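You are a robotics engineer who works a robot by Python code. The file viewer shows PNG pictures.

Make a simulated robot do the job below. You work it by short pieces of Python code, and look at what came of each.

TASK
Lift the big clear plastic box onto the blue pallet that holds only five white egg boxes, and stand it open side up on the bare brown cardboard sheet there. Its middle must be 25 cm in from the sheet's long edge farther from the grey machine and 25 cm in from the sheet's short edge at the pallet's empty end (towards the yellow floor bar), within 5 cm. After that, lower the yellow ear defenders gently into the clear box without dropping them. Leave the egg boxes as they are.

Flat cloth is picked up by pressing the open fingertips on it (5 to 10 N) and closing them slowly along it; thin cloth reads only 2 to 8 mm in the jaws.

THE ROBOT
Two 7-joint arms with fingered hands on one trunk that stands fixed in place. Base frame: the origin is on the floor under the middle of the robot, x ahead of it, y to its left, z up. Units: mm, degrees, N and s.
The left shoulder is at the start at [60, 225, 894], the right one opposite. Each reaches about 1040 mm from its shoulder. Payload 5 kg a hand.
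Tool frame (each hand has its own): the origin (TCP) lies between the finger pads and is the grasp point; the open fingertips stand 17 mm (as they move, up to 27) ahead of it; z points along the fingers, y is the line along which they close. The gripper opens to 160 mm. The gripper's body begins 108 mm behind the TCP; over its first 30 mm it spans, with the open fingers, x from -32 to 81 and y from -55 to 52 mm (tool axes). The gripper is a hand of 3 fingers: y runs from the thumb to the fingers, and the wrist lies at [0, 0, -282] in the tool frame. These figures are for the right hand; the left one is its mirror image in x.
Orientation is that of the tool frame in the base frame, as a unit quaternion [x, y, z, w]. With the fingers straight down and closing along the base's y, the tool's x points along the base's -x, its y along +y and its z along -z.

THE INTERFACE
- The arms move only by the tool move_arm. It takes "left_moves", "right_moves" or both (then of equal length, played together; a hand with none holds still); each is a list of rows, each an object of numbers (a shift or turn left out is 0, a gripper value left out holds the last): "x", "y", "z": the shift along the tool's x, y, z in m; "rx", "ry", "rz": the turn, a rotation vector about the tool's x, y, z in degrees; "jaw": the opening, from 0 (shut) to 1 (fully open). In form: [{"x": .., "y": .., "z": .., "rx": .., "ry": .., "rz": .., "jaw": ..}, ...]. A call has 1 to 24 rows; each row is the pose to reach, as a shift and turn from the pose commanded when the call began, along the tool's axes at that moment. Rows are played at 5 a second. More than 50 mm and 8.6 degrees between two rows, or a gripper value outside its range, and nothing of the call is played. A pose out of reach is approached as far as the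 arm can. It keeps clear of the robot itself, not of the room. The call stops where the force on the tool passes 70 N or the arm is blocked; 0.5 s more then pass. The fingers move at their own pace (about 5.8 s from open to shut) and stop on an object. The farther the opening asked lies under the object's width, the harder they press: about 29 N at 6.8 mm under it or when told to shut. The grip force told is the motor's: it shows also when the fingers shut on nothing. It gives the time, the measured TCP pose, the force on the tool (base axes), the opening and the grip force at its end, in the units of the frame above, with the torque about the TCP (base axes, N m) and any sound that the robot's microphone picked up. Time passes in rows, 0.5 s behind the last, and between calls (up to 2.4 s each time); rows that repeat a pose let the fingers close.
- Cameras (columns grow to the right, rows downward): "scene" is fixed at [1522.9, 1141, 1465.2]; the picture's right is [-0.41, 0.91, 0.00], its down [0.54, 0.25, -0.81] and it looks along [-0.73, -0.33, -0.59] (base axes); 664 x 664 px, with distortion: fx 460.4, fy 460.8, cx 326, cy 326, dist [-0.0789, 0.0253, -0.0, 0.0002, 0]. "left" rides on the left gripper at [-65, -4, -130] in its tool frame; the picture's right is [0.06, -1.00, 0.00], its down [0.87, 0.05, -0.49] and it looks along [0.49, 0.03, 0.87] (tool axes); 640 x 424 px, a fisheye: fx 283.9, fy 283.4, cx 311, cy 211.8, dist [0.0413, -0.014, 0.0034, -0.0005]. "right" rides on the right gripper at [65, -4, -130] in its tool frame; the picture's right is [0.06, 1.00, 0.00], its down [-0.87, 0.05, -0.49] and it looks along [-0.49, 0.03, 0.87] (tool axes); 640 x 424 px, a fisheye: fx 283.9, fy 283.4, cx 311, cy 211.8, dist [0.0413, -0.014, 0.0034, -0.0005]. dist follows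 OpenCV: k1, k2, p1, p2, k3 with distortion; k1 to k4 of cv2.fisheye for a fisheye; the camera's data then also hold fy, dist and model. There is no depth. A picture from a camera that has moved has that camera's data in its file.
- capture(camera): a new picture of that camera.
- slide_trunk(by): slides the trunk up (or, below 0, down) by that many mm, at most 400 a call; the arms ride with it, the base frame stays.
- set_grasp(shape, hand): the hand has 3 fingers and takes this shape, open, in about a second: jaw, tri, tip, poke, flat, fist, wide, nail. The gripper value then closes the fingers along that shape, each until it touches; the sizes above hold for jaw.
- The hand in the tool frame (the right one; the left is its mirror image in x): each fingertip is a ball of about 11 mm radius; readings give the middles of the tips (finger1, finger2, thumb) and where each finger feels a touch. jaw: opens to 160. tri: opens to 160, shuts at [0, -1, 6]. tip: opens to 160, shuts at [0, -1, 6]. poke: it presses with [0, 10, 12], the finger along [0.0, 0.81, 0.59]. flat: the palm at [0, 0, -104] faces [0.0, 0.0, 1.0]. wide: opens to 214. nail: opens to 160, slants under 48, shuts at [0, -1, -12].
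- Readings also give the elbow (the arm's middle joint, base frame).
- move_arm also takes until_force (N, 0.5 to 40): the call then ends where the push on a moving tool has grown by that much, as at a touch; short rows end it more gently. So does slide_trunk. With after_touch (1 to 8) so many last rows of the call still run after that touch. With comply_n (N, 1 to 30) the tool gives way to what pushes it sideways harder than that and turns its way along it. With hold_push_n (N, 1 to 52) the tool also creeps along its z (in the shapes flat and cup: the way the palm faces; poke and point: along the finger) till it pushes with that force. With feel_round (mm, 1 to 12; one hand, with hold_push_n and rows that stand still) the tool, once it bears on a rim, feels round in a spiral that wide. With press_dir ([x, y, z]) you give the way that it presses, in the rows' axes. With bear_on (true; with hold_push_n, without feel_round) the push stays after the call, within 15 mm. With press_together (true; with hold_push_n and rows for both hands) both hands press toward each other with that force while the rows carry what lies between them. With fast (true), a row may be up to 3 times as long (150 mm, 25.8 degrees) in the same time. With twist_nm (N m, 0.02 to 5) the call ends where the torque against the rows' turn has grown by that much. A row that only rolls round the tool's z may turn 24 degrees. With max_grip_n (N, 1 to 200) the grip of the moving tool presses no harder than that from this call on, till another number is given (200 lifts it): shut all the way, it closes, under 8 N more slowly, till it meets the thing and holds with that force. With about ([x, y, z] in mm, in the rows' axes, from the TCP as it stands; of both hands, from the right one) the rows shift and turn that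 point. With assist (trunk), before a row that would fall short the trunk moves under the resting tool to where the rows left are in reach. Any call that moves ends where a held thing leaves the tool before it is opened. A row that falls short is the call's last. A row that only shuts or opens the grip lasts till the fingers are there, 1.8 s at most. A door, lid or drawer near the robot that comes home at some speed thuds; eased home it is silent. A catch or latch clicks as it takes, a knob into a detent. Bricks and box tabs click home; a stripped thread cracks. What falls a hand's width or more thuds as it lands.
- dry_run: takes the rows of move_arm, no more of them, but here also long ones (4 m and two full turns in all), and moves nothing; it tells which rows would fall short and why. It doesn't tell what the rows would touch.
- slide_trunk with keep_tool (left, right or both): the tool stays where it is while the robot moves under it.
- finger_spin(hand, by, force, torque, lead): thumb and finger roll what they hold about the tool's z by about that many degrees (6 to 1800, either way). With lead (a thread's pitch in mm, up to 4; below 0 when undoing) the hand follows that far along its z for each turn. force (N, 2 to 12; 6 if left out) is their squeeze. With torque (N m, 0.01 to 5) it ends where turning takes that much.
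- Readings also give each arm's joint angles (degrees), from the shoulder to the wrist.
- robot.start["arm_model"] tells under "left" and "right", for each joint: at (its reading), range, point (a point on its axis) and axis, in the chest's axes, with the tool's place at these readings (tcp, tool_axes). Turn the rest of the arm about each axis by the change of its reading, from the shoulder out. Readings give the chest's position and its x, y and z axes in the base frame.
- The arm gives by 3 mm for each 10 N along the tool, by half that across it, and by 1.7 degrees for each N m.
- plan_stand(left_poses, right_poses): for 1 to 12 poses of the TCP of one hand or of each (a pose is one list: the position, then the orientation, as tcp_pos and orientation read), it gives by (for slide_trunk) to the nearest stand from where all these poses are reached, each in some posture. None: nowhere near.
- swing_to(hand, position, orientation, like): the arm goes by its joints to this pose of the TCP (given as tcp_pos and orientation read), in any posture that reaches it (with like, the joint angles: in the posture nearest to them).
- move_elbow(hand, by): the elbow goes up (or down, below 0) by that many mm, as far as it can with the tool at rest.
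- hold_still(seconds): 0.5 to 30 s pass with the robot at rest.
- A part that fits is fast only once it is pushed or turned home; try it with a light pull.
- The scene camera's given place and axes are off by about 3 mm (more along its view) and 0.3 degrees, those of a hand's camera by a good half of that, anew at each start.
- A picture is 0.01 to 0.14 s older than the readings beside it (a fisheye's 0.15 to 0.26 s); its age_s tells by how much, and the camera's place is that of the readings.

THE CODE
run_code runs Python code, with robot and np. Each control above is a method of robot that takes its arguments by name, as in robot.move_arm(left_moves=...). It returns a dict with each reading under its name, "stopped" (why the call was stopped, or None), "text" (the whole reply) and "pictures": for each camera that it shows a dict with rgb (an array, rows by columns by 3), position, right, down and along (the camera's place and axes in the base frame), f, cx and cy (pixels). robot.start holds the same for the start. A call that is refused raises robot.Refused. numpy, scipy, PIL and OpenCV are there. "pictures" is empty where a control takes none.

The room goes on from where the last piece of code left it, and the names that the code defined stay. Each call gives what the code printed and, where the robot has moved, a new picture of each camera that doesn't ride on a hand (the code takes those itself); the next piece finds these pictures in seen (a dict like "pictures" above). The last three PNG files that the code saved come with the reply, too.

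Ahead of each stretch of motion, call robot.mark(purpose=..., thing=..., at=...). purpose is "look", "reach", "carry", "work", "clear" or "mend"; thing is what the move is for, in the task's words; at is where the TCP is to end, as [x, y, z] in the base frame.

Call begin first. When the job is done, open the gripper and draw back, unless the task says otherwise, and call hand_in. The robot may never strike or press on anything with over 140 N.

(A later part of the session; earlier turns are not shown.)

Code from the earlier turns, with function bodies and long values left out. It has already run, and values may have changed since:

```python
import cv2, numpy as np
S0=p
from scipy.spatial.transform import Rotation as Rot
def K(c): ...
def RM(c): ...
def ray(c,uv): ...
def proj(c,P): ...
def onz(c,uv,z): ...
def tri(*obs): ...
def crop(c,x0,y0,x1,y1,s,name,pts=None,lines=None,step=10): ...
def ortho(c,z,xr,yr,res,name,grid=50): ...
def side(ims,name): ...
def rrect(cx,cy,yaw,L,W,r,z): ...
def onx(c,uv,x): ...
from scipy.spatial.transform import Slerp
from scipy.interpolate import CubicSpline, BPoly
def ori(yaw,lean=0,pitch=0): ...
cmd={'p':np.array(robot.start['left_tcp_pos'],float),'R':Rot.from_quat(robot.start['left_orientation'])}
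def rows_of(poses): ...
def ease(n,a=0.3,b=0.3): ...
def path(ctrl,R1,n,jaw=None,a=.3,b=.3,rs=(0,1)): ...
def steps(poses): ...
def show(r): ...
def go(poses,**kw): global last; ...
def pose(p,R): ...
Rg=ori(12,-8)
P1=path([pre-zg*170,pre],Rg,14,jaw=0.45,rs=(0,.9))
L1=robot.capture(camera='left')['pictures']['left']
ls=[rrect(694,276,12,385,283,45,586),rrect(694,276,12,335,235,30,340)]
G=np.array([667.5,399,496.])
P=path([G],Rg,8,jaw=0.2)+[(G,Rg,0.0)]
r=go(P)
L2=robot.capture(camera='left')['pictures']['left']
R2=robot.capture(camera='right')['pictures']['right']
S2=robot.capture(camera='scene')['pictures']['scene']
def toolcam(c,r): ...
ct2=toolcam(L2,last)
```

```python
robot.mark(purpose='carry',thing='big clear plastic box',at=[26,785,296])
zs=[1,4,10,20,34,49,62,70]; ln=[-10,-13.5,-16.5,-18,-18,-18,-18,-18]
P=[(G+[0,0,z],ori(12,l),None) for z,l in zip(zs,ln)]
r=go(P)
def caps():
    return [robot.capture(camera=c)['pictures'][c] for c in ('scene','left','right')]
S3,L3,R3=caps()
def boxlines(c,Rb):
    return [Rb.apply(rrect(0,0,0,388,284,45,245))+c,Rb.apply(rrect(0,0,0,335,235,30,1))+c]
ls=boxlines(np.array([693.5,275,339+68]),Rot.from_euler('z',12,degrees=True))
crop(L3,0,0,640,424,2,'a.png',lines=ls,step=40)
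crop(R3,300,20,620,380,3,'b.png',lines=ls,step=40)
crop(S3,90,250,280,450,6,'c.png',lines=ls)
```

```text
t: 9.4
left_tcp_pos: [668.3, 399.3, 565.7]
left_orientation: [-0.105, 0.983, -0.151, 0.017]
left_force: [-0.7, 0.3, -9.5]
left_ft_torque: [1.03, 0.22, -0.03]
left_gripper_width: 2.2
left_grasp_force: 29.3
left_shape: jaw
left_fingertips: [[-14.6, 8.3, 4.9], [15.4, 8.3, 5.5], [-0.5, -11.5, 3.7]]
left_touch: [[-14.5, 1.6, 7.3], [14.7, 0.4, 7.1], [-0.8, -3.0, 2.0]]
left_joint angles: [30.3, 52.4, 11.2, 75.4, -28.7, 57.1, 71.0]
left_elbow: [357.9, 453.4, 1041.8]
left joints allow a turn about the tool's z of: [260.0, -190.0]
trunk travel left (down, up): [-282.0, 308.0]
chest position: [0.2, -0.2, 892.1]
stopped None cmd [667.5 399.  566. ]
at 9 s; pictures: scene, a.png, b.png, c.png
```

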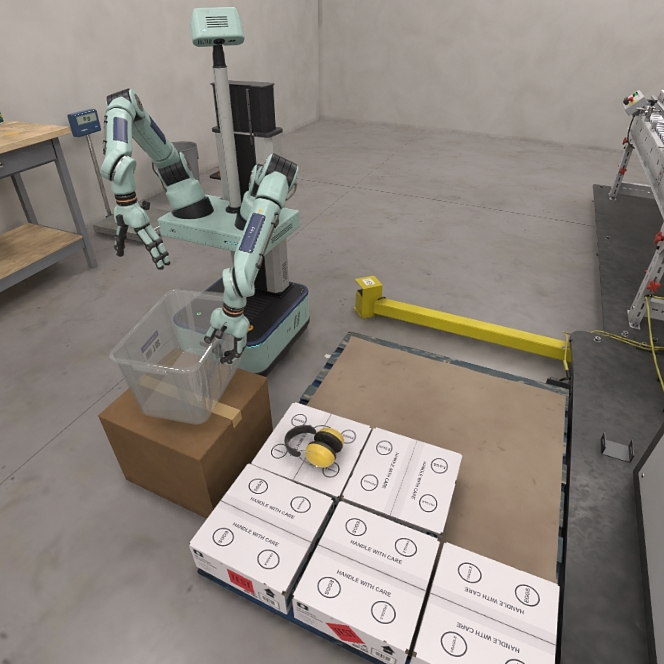

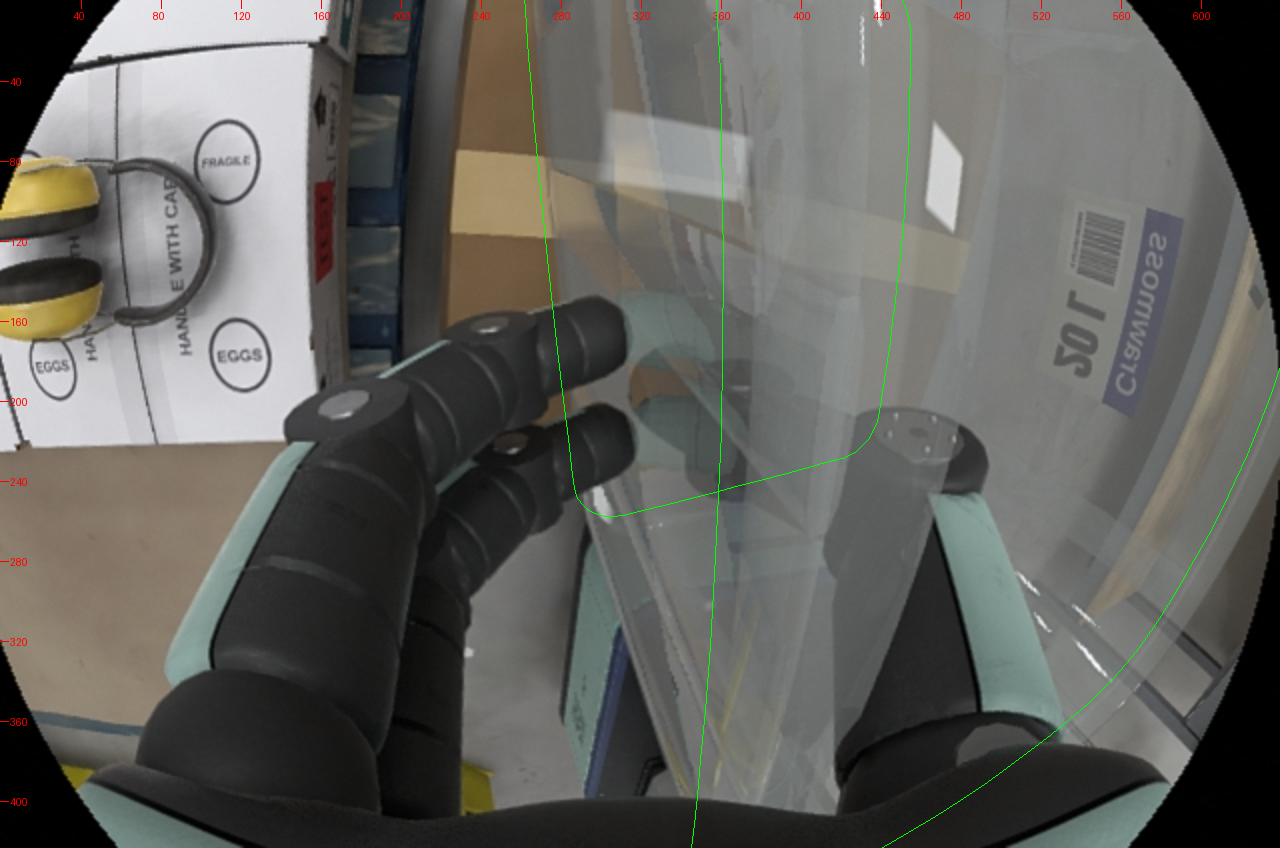

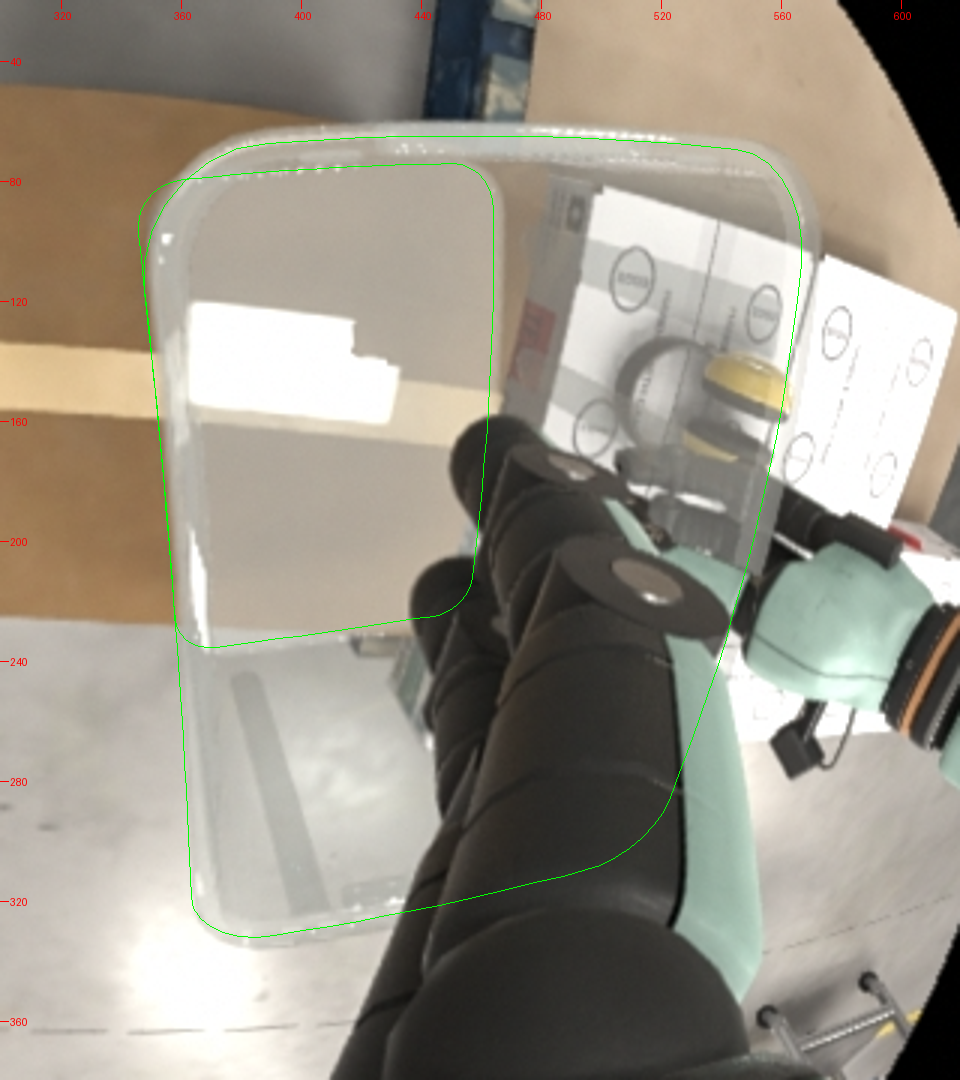

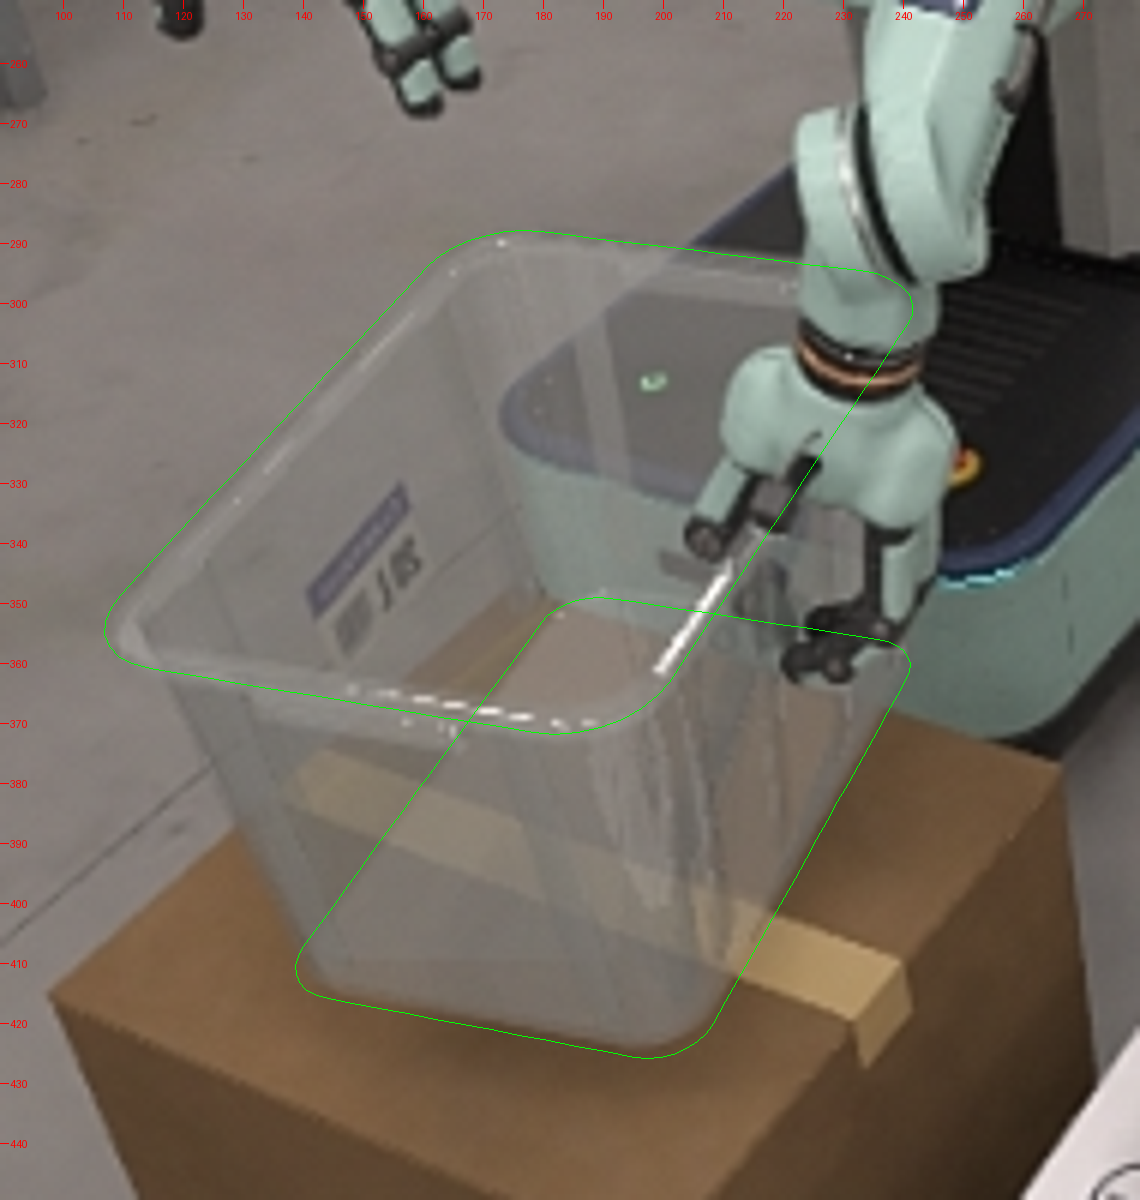

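```python
Rp=ori(90,-18)
P=path([(585,670,585),(310,800,581),(30,785,581)],Rp,24)
print(steps(P)); d=robot.dry_run(left_moves=rows_of(P))['text'];print(d)
if 'every row is in reach' in d:
    r=go(P)
    S4,L4,R4=caps()
    ls=boxlines(np.array([152,785,426]),Rot.from_euler('z',90,degrees=True))
    crop(L4,0,0,640,424,2,'a.png',lines=ls,step=40)
    crop(S4,300,220,520,440,5,'c.png',lines=ls)
```

```text
(np.float64(42.84179093030079), np.float64(4.152279353130256))
every row is in reach
left fingertips at the last pose, as now bent (base frame): [[24.0, 799.0, 574.0], [24.0, 769.0, 574.0], [43.0, 785.0, 581.0]]
t: 14.9
left_tcp_pos: [29.0, 784.1, 580.7]
left_orientation: [0.699, -0.698, 0.11, -0.111]
left_force: [0.7, 0.6, -8.5]
left_ft_torque: [0.03, 1.11, -0.04]
left_gripper_width: 3.0
left_grasp_force: 29.0
left_shape: jaw
left_fingertips: [[-15.1, 9.3, 4.7], [14.8, 9.0, 4.9], [-0.5, -11.5, 3.7]]
left_touch: [[-14.4, 1.2, 6.8], [14.3, 0.9, 7.2], [0.2, -2.7, 1.3]]
left_joint angles: [110.3, 31.9, 11.4, 93.9, 11.5, 48.1, 46.3]
left_elbow: [-20.1, 551.9, 1115.8]
left joints allow a turn about the tool's z of: [240.0, -210.0]
trunk travel left (down, up): [-282.0, 308.0]
chest position: [-0.2, 0.1, 892.4]
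stopped None cmd [ 30. 785. 581.]
at 15 s; pictures: scene, a.png, c.png
```

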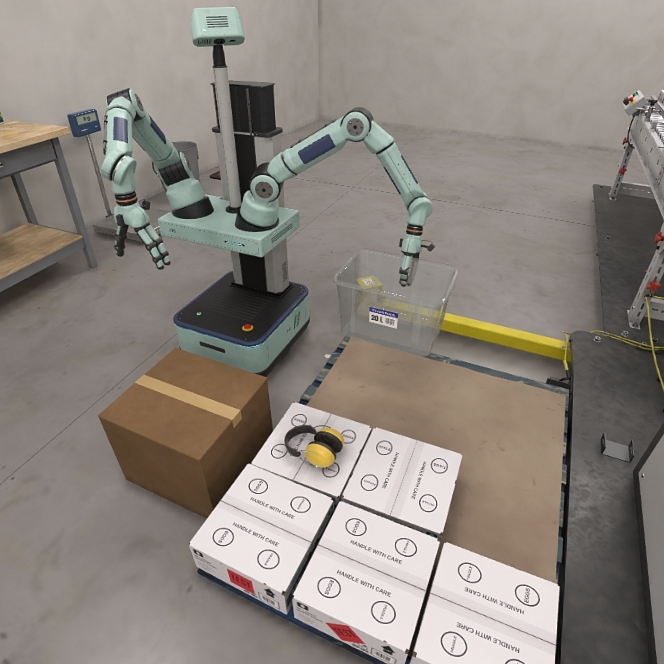

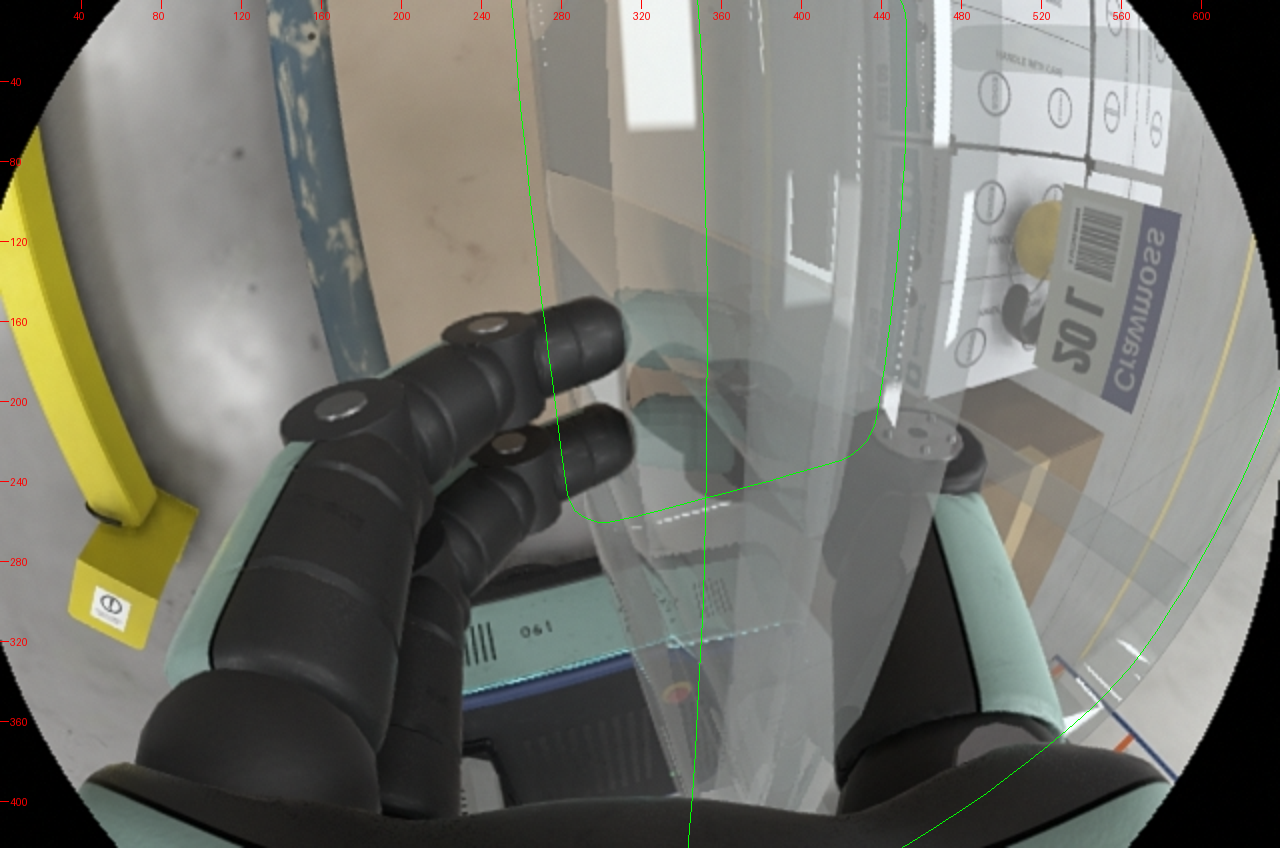

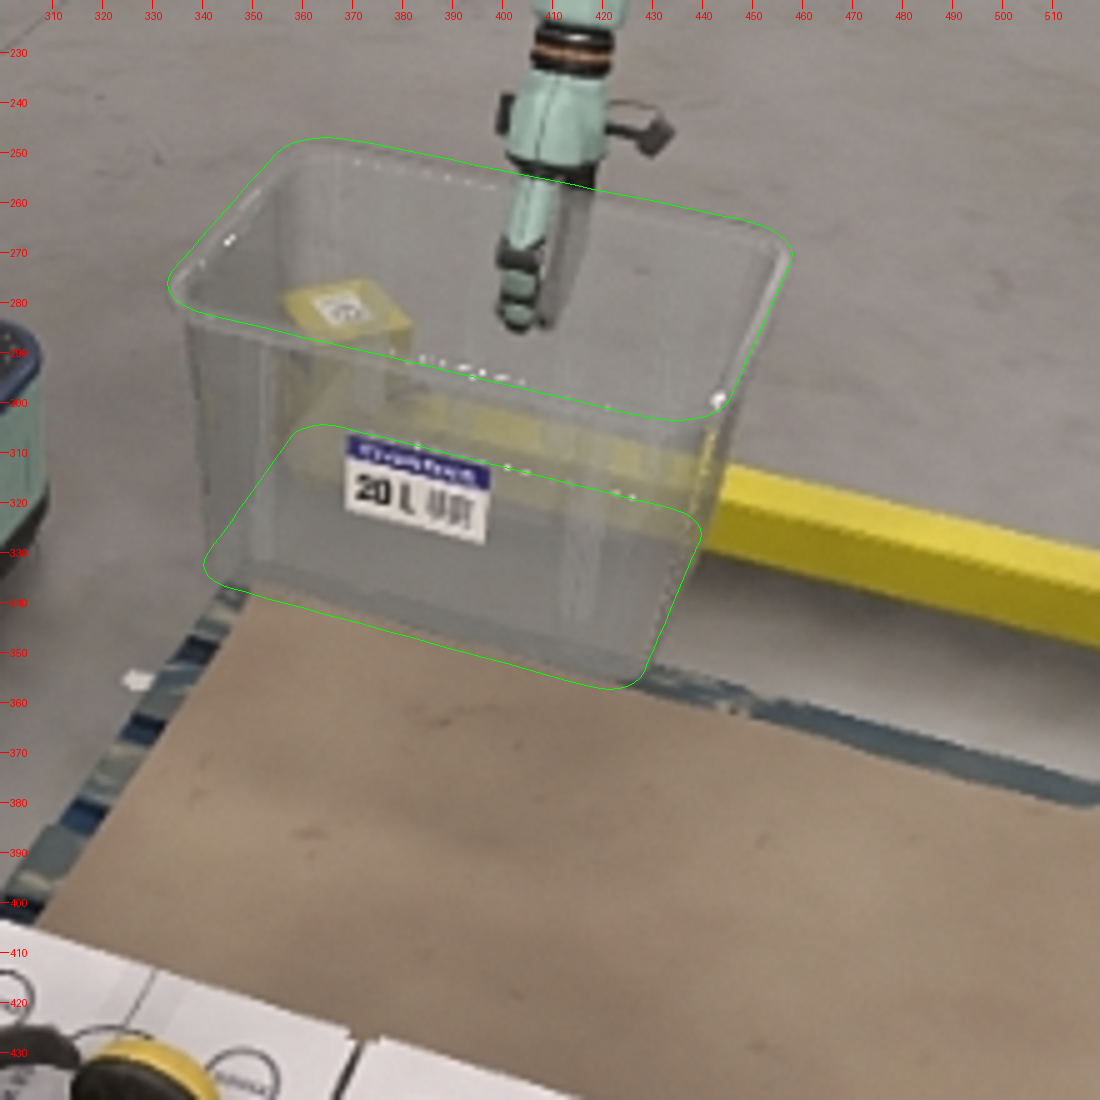

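```python
robot.mark(purpose='carry',thing='big clear plastic box',at=[30,785,294])
z0=last['chest position'][2]
r=robot.slide_trunk(by=-272); show(r); print(r['right_tcp_pos'],r['stopped'])
cmd['p']=cmd['p']+[0,0,r['chest position'][2]-z0]
if not r['stopped'] and r['left_force'][2]<-6:
    p0=cmd['p'].copy()
    r=go([(p0-[0,0,3*i],Rp,None) for i in range(1,11)],until_force=8)
S5,L5,R5=caps()
ls=boxlines(np.array([152,785,139]),Rot.from_euler('z',90,degrees=True))
crop(L5,0,0,640,424,2,'a.png',lines=ls,step=40)
crop(S5,290,260,500,450,5,'c.png',lines=ls)
```

```text
t: 19.1
left_tcp_pos: [29.7, 785.2, 309.5]
left_orientation: [0.699, -0.698, 0.11, -0.111]
left_force: [0.6, -0.5, -9.2]
left_ft_torque: [-0.03, 1.07, 0.0]
left_gripper_width: 1.9
left_grasp_force: 29.1
left_shape: jaw
left_fingertips: [[-15.1, 9.3, 4.7], [14.8, 9.0, 4.9], [0.1, -10.8, 4.0]]
left_touch: [[-15.3, 0.9, 7.3], [14.5, 0.5, 7.2], [0.5, -2.7, 1.9]]
left_joint angles: [110.3, 31.8, 11.4, 93.9, 11.4, 48.1, 46.5]
left_elbow: [-17.8, 554.6, 844.0]
trunk travel left (down, up): [-10.0, 580.0]
chest position: [-0.2, 0.3, 622.8]
[594.5, 69.6, 527.3] None
t: 21.6
left_tcp_pos: [29.3, 785.6, 287.8]
left_orientation: [0.699, -0.698, 0.111, -0.11]
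left_force: [0.1, -0.3, -7.2]
left_ft_torque: [-0.07, 1.11, -0.01]
left_gripper_width: 1.8
left_grasp_force: 29.2
left_shape: jaw
left_fingertips: [[-15.1, 9.3, 4.7], [14.6, 8.4, 5.0], [0.1, -10.8, 4.0]]
left_touch: [[-14.3, 1.5, 7.7], [15.5, 1.1, 7.1], [-0.4, -2.8, 2.5]]
left_joint angles: [110.0, 34.3, 11.3, 93.0, 12.1, 46.4, 46.3]
left_elbow: [-20.6, 559.4, 826.5]
left joints allow a turn about the tool's z of: [240.0, -210.0]
trunk travel left (down, up): [-10.0, 580.0]
chest position: [-0.2, 0.3, 622.7]
stopped in row 10 (left hand): the force on the tool changed by as much as was asked; the commanded pose now lies on the row's line, as far along as the tool got
stopped stopped in row 10 (left hand): the force on the tool changed by as much as was asked; the commanded pose now lies on the row's line, as far along as the tool got cmd [ 29.3 785.6 287.8]
at 22 s; pictures: scene, a.png, c.png
```

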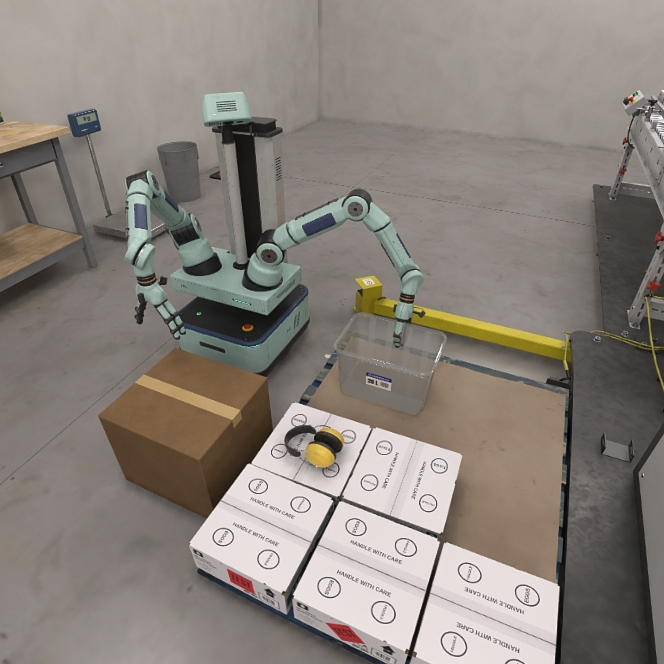

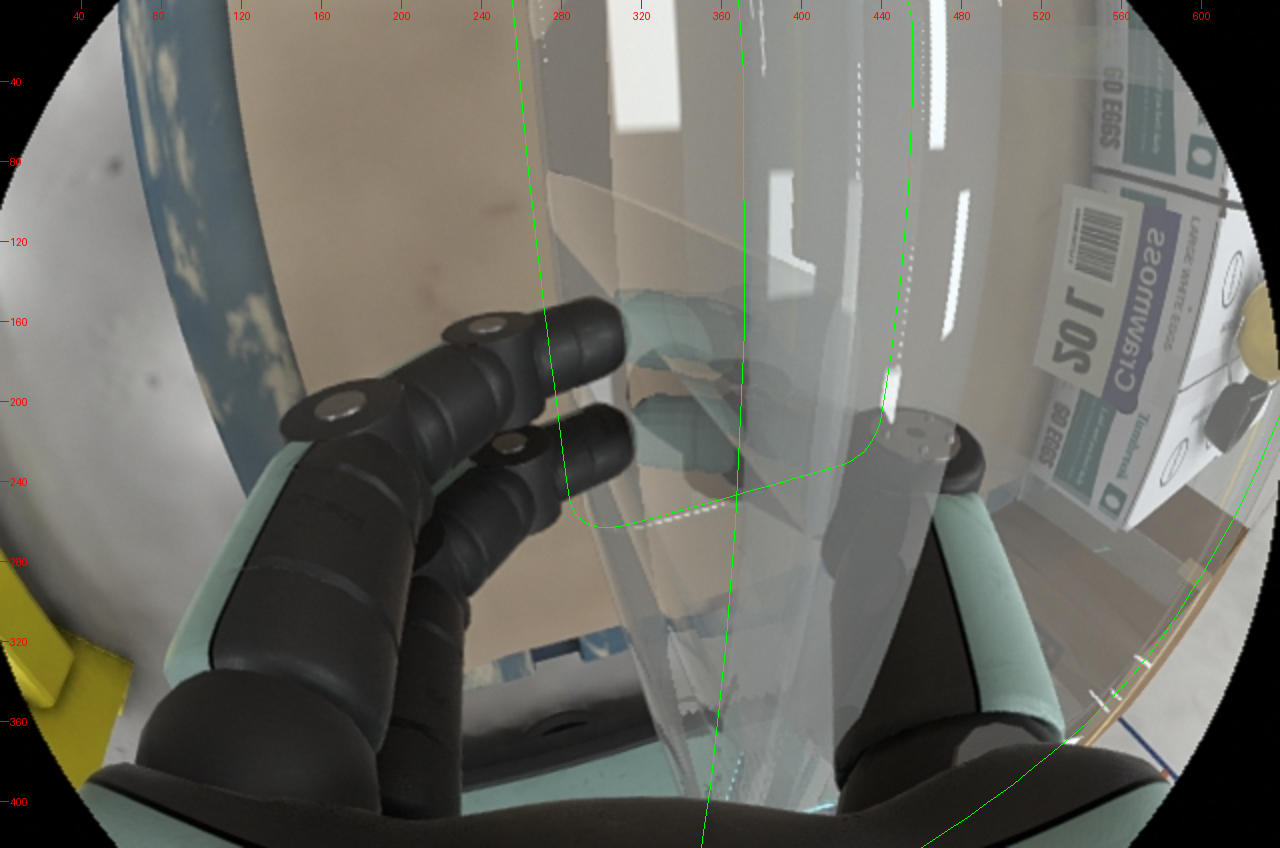

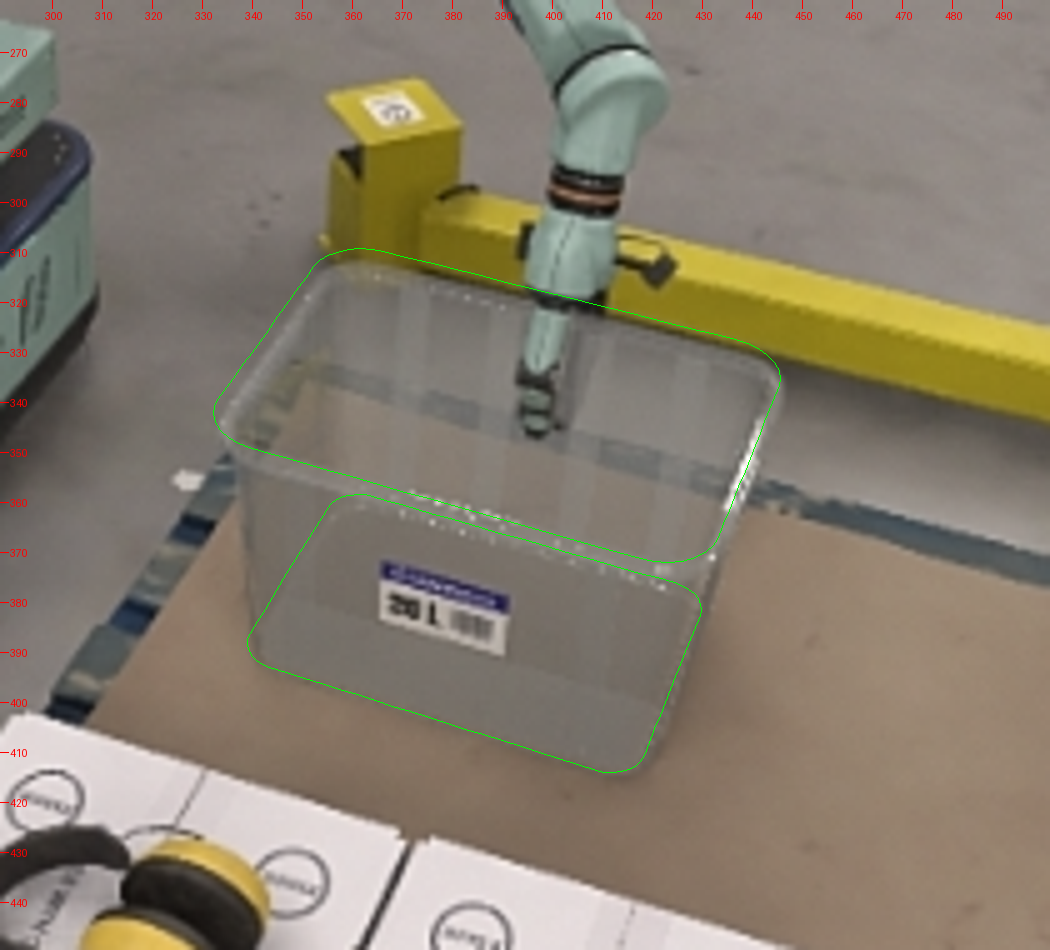

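```python
print(tri((S0,(298.5,419.8)),(L1,(177,148.3)),(L2,(135.5,182)),(L3,(120,177))))
print(tri((S0,(278.7,450.7)),(L1,(177.3,68)),(L2,(128.3,75)),(L3,(113,80.5))))
side([ortho(c,298,(570,780),(590,830),0.4,None,grid=20) for c in (S0,L1,L3)],'a.png')
crop(L1,55,45,185,150,9,'b.png')
crop(L2,0,60,140,185,8,'c.png')
```

```text
(array([570.2, 603.2, 263.8]), [1.8, 1.7, 2.4, 1.8])
(array([716.8, 606.2, 264. ]), [1.0, 1.6, 1.9, 1.1])
at 22 s; pictures: a.png, b.png, c.png
```

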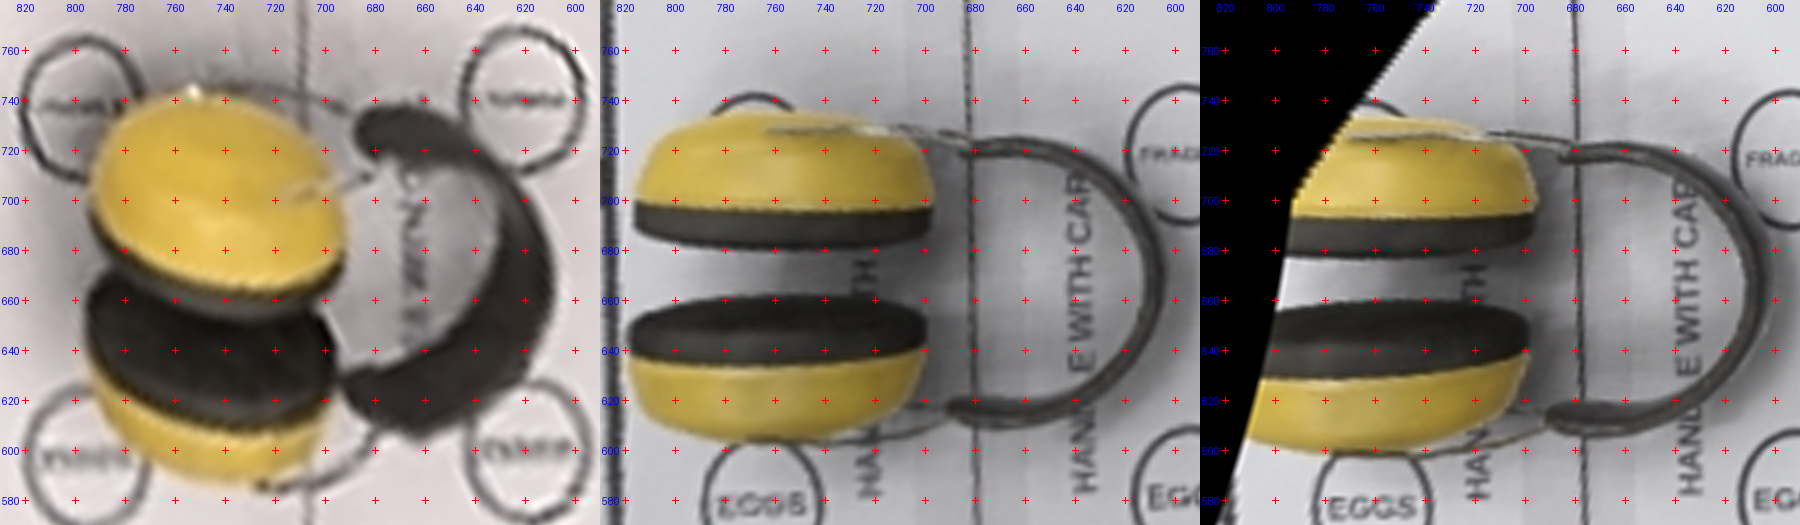

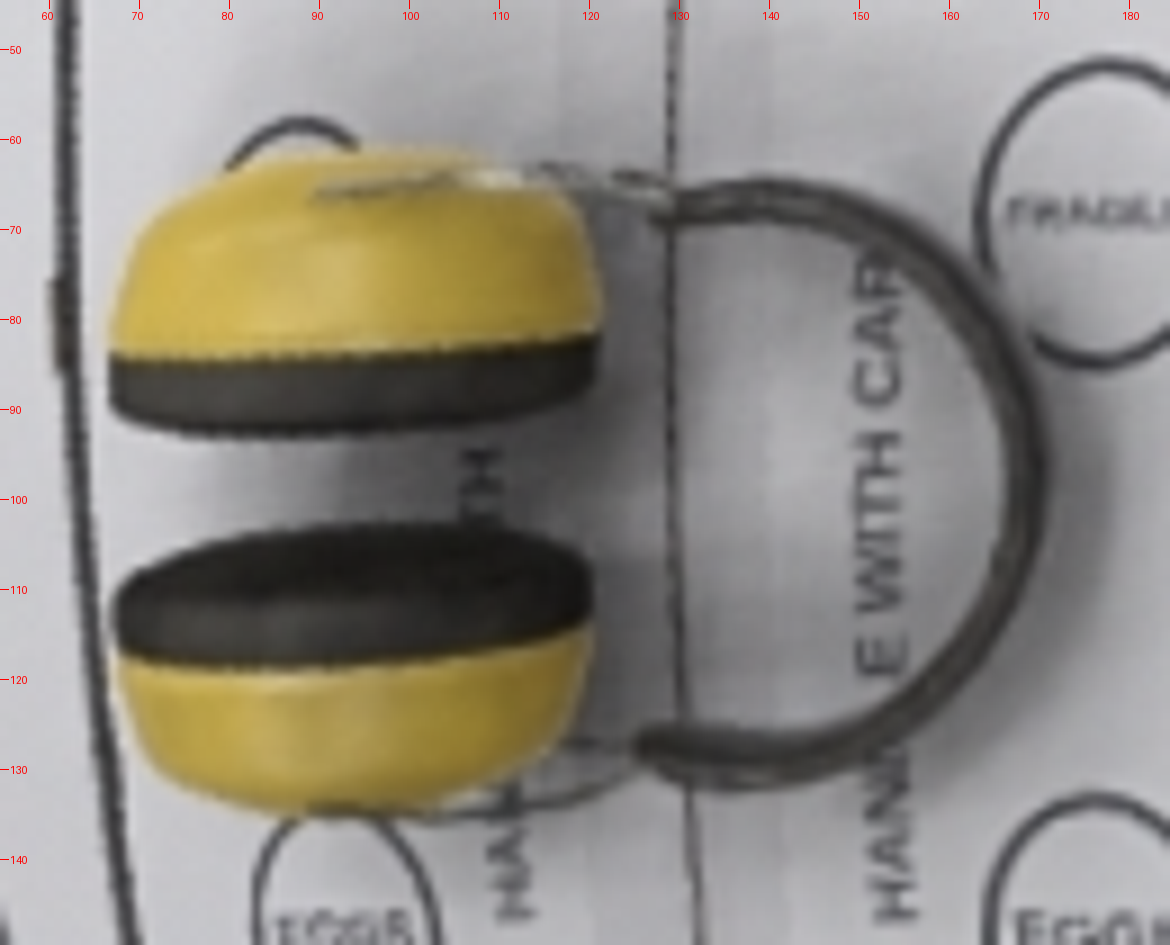

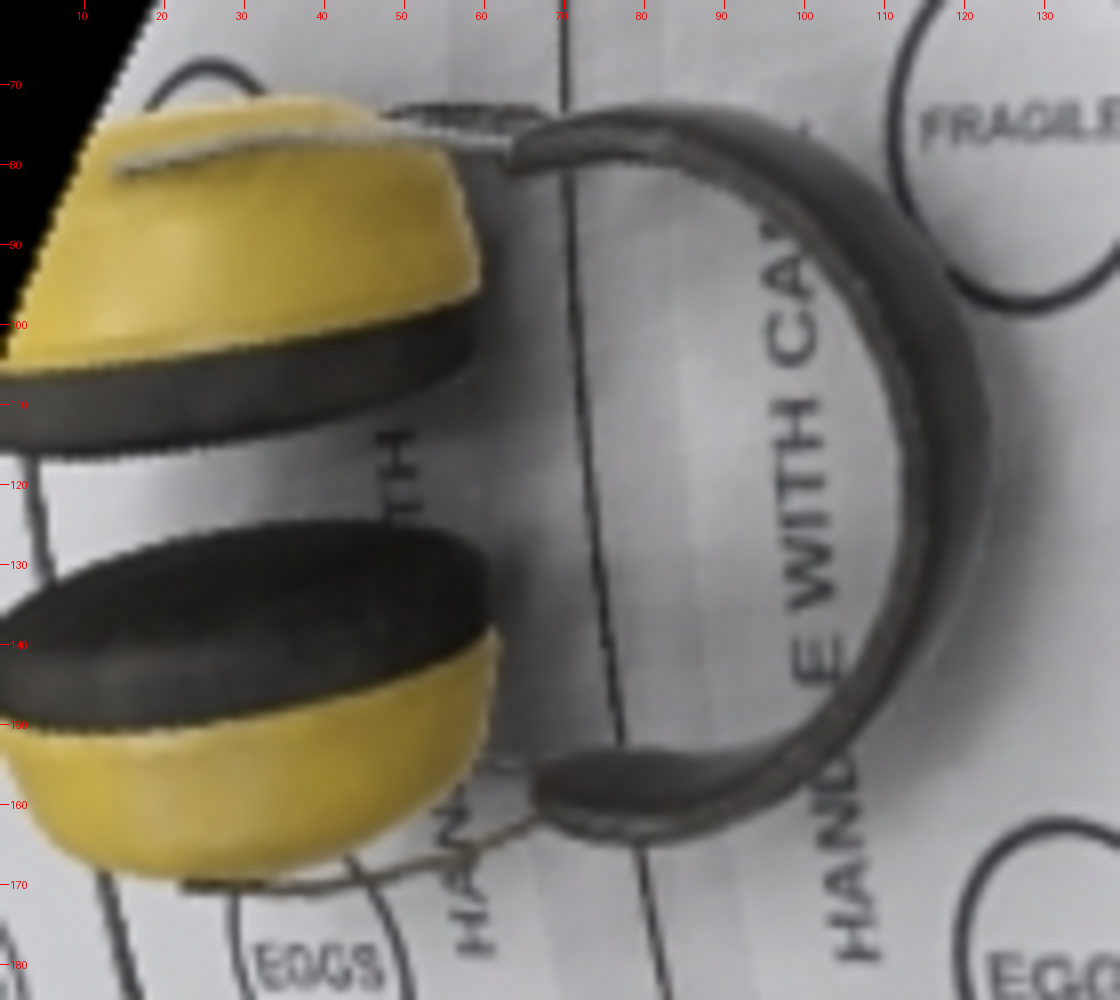

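```python
def bez(pts,n=200): return BPoly(np.array(pts,float)[:,None,:],[0,1])(np.linspace(0,1,n))
def along(Q,R1,n,jaw=None,a=.3,b=.3,rs=(0,1)):
    s=np.r_[0,np.cumsum(np.linalg.norm(np.diff(Q,axis=0),axis=1))]; sl=Slerp([0,1],Rot.concatenate([cmd['R'],R1]))
    return [(np.array([np.interp(e*s[-1],s,Q[:,i]) for i in range(3)]),sl(float(np.clip((e-rs[0])/(rs[1]-rs[0]),0,1))),jaw) for e in ease(n,a,b)]
Re=ori(90,0,-30); ze=Re.apply([0,0,1]); E=np.array([669,742,308.]); preE=E-ze*95
print(preE, robot.dry_run(left_moves=rows_of([((18,785,440),ori(90,-5),None),((300,760,480),ori(90,-2,-15),None),(preE,Re,None),(E,Re,None)]))['text'])
robot.mark(purpose='clear',thing='big clear plastic box',at=[19,785,420])
p0=cmd['p'].copy(); p1=p0-[0,0,1]
r=go([(p0,ori(90,-15.5),None),(p1,ori(90,-11),None),(p1,ori(90,-7),0.3),(p1,ori(90,-5),0.3),(p1,ori(90,-5),0.32)])
S6,L6,R6=caps()
ls=boxlines(np.array([155,785,135]),Rot.from_euler('z',90,degrees=True))
crop(L6,0,0,640,424,2,'a.png',lines=ls,step=40)
```

```text
[669.    694.5   390.272] every row is in reach
left fingertips at the last pose, as now bent (base frame): [[661.0, 757.0, 311.0], [662.0, 731.0, 296.0], [681.0, 744.0, 305.0]]
t: 23.6
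left_tcp_pos: [29.8, 786.0, 286.2]
left_orientation: [-0.706, 0.707, -0.03, 0.033]
left_force: [-0.6, -0.7, 0.6]
left_ft_torque: [0.01, 0.0, -0.01]
left_gripper_width: 51.2
left_grasp_force: 0.0
left_shape: jaw
left_fingertips: [[-14.2, 35.5, 6.0], [15.2, 35.5, 6.3], [-0.2, -37.3, 4.5]]
left_joint angles: [95.2, 31.3, -0.7, 95.8, 3.1, 39.3, 63.4]
left_elbow: [38.6, 562.1, 841.6]
left joints allow a turn about the tool's z of: [270.0, -170.0]
trunk travel left (down, up): [-10.0, 580.0]
chest position: [-0.3, -0.0, 622.8]
stopped None cmd [ 29.3 785.6 286.8]
at 24 s; pictures: scene, a.png
```

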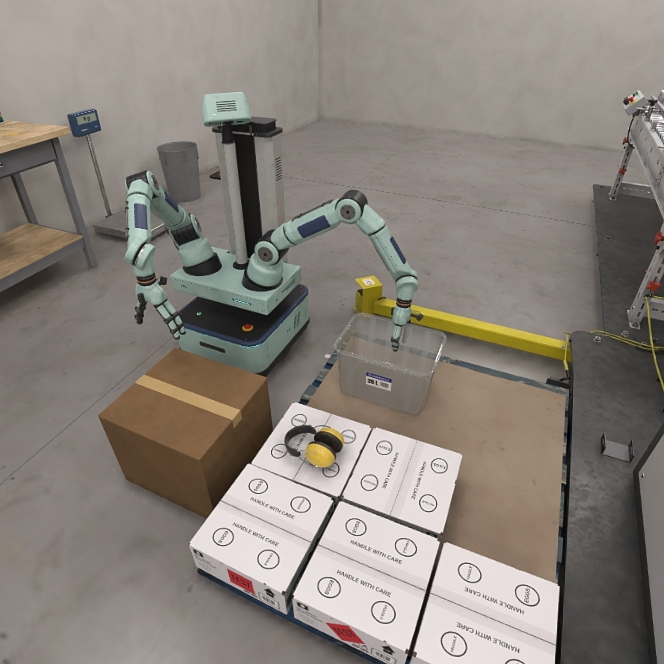

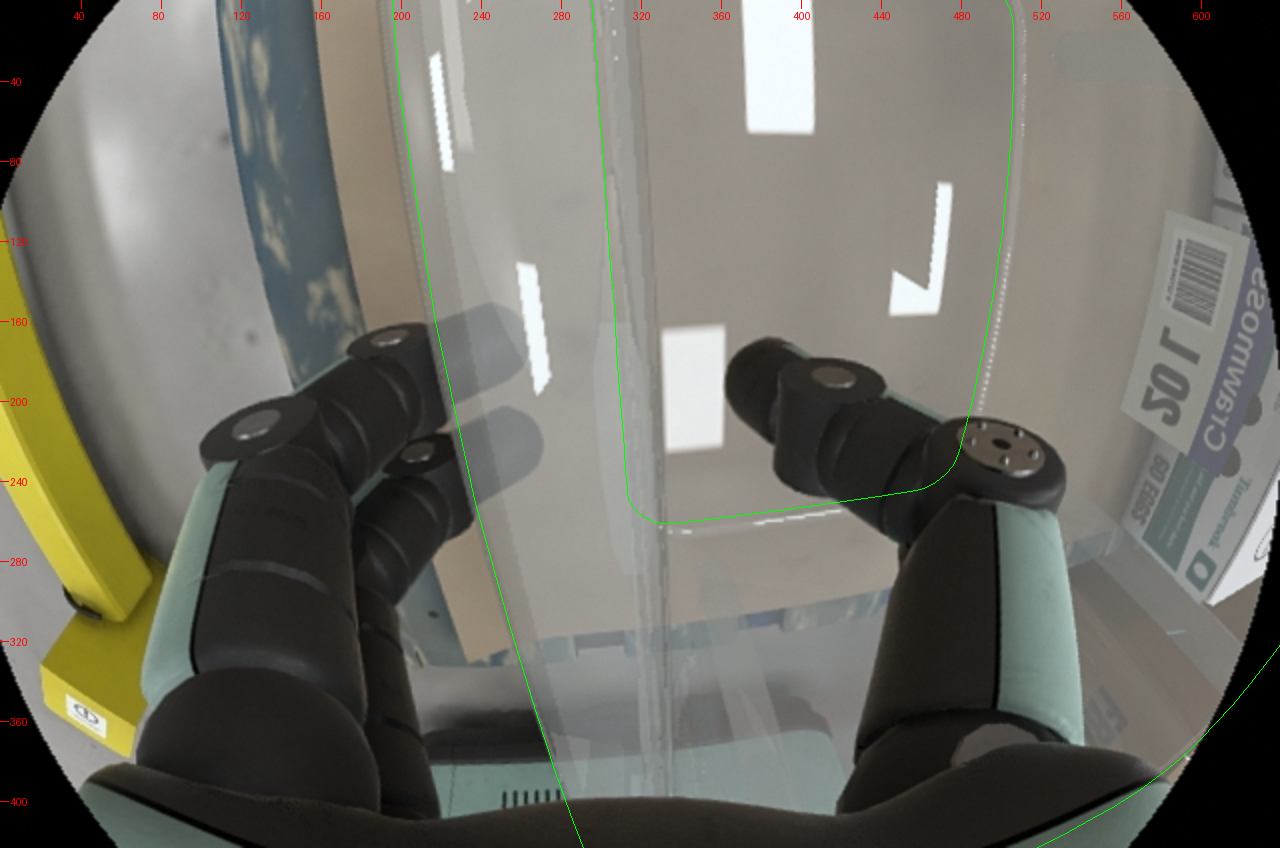

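```python
robot.mark(purpose='reach',thing='yellow ear defenders',at=[float(v) for v in E])
A=np.array([18,785.6,400.])
Q=np.vstack([bez([cmd['p'],A]),bez([A,A+[-9,0,90],(60,770,500),(430,690,500),preE-ze*100,preE])[1:]])
P=along(Q,Re,24,jaw=1.0,a=.25,b=.25,rs=(.17,.85))
print(steps(P)); print(np.array([p for p,_,_ in P]).round())
d=robot.dry_run(left_moves=rows_of(P))['text'];print(d)
if 'every row is in reach' in d and steps(P)[0]<50:
    r=go(P)
    S7,L7,R7=caps()
    tips=[E+Re.apply(t) for t in ([15,65,6],[-15,65,6],[0,-65,5])]
    crop(L7,0,0,640,424,2,'a.png',pts=tips,step=40)
    side([ortho(c,305,(570,780),(590,830),0.4,None,grid=20) for c in (L7,L1,R7)],'b.png')
    crop(S7,240,290,470,490,5,'c.png',lines=ls,pts=tips)
```

```text
(np.float64(43.62233725261188), np.float64(2.2741286032223877))
[[ 29. 786. 292.]
 [ 27. 786. 309.]
 [ 24. 786. 336.]
 [ 21. 786. 370.]
 [ 17. 786. 410.]
 [ 30. 781. 450.]
 [ 67. 772. 470.]
 [108. 763. 480.]
 [151. 753. 485.]
 [193. 744. 487.]
 [236. 735. 488.]
 [279. 726. 488.]
 [321. 718. 487.]
 [364. 710. 485.]
 [407. 702. 482.]
 [450. 695. 478.]
 [493. 688. 473.]
 [535. 682. 466.]
 [577. 678. 456.]
 [616. 676. 444.]
 [646. 678. 428.]
 [664. 685. 409.]
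 [669. 692. 395.]
 [669. 694. 390.]]
every row is in reach
left fingertips at the last pose, as now bent (base frame): [[634.0, 710.0, 393.0], [634.0, 684.0, 378.0], [707.0, 697.0, 386.0]]
t: 29.0
left_tcp_pos: [668.6, 695.1, 391.8]
left_orientation: [0.683, -0.683, -0.181, -0.184]
left_force: [-0.1, -0.7, -0.3]
left_ft_torque: [-0.01, 0.0, 0.03]
left_gripper_width: 160.0
left_grasp_force: 0.0
left_shape: jaw
left_fingertips: [[-14.9, 90.0, 6.1], [15.3, 89.9, 6.6], [-0.1, -92.1, 4.6]]
left_joint angles: [29.5, 51.3, 6.0, 60.5, -79.0, 68.3, 164.0]
left_elbow: [358.7, 451.9, 774.0]
left joints allow a turn about the tool's z of: [330.0, -10.0]
trunk travel left (down, up): [-10.0, 580.0]
chest position: [0.6, -0.1, 621.9]
stopped None cmd [669.    694.5   390.272]
at 29 s; pictures: scene, a.png, b.png, c.png
```

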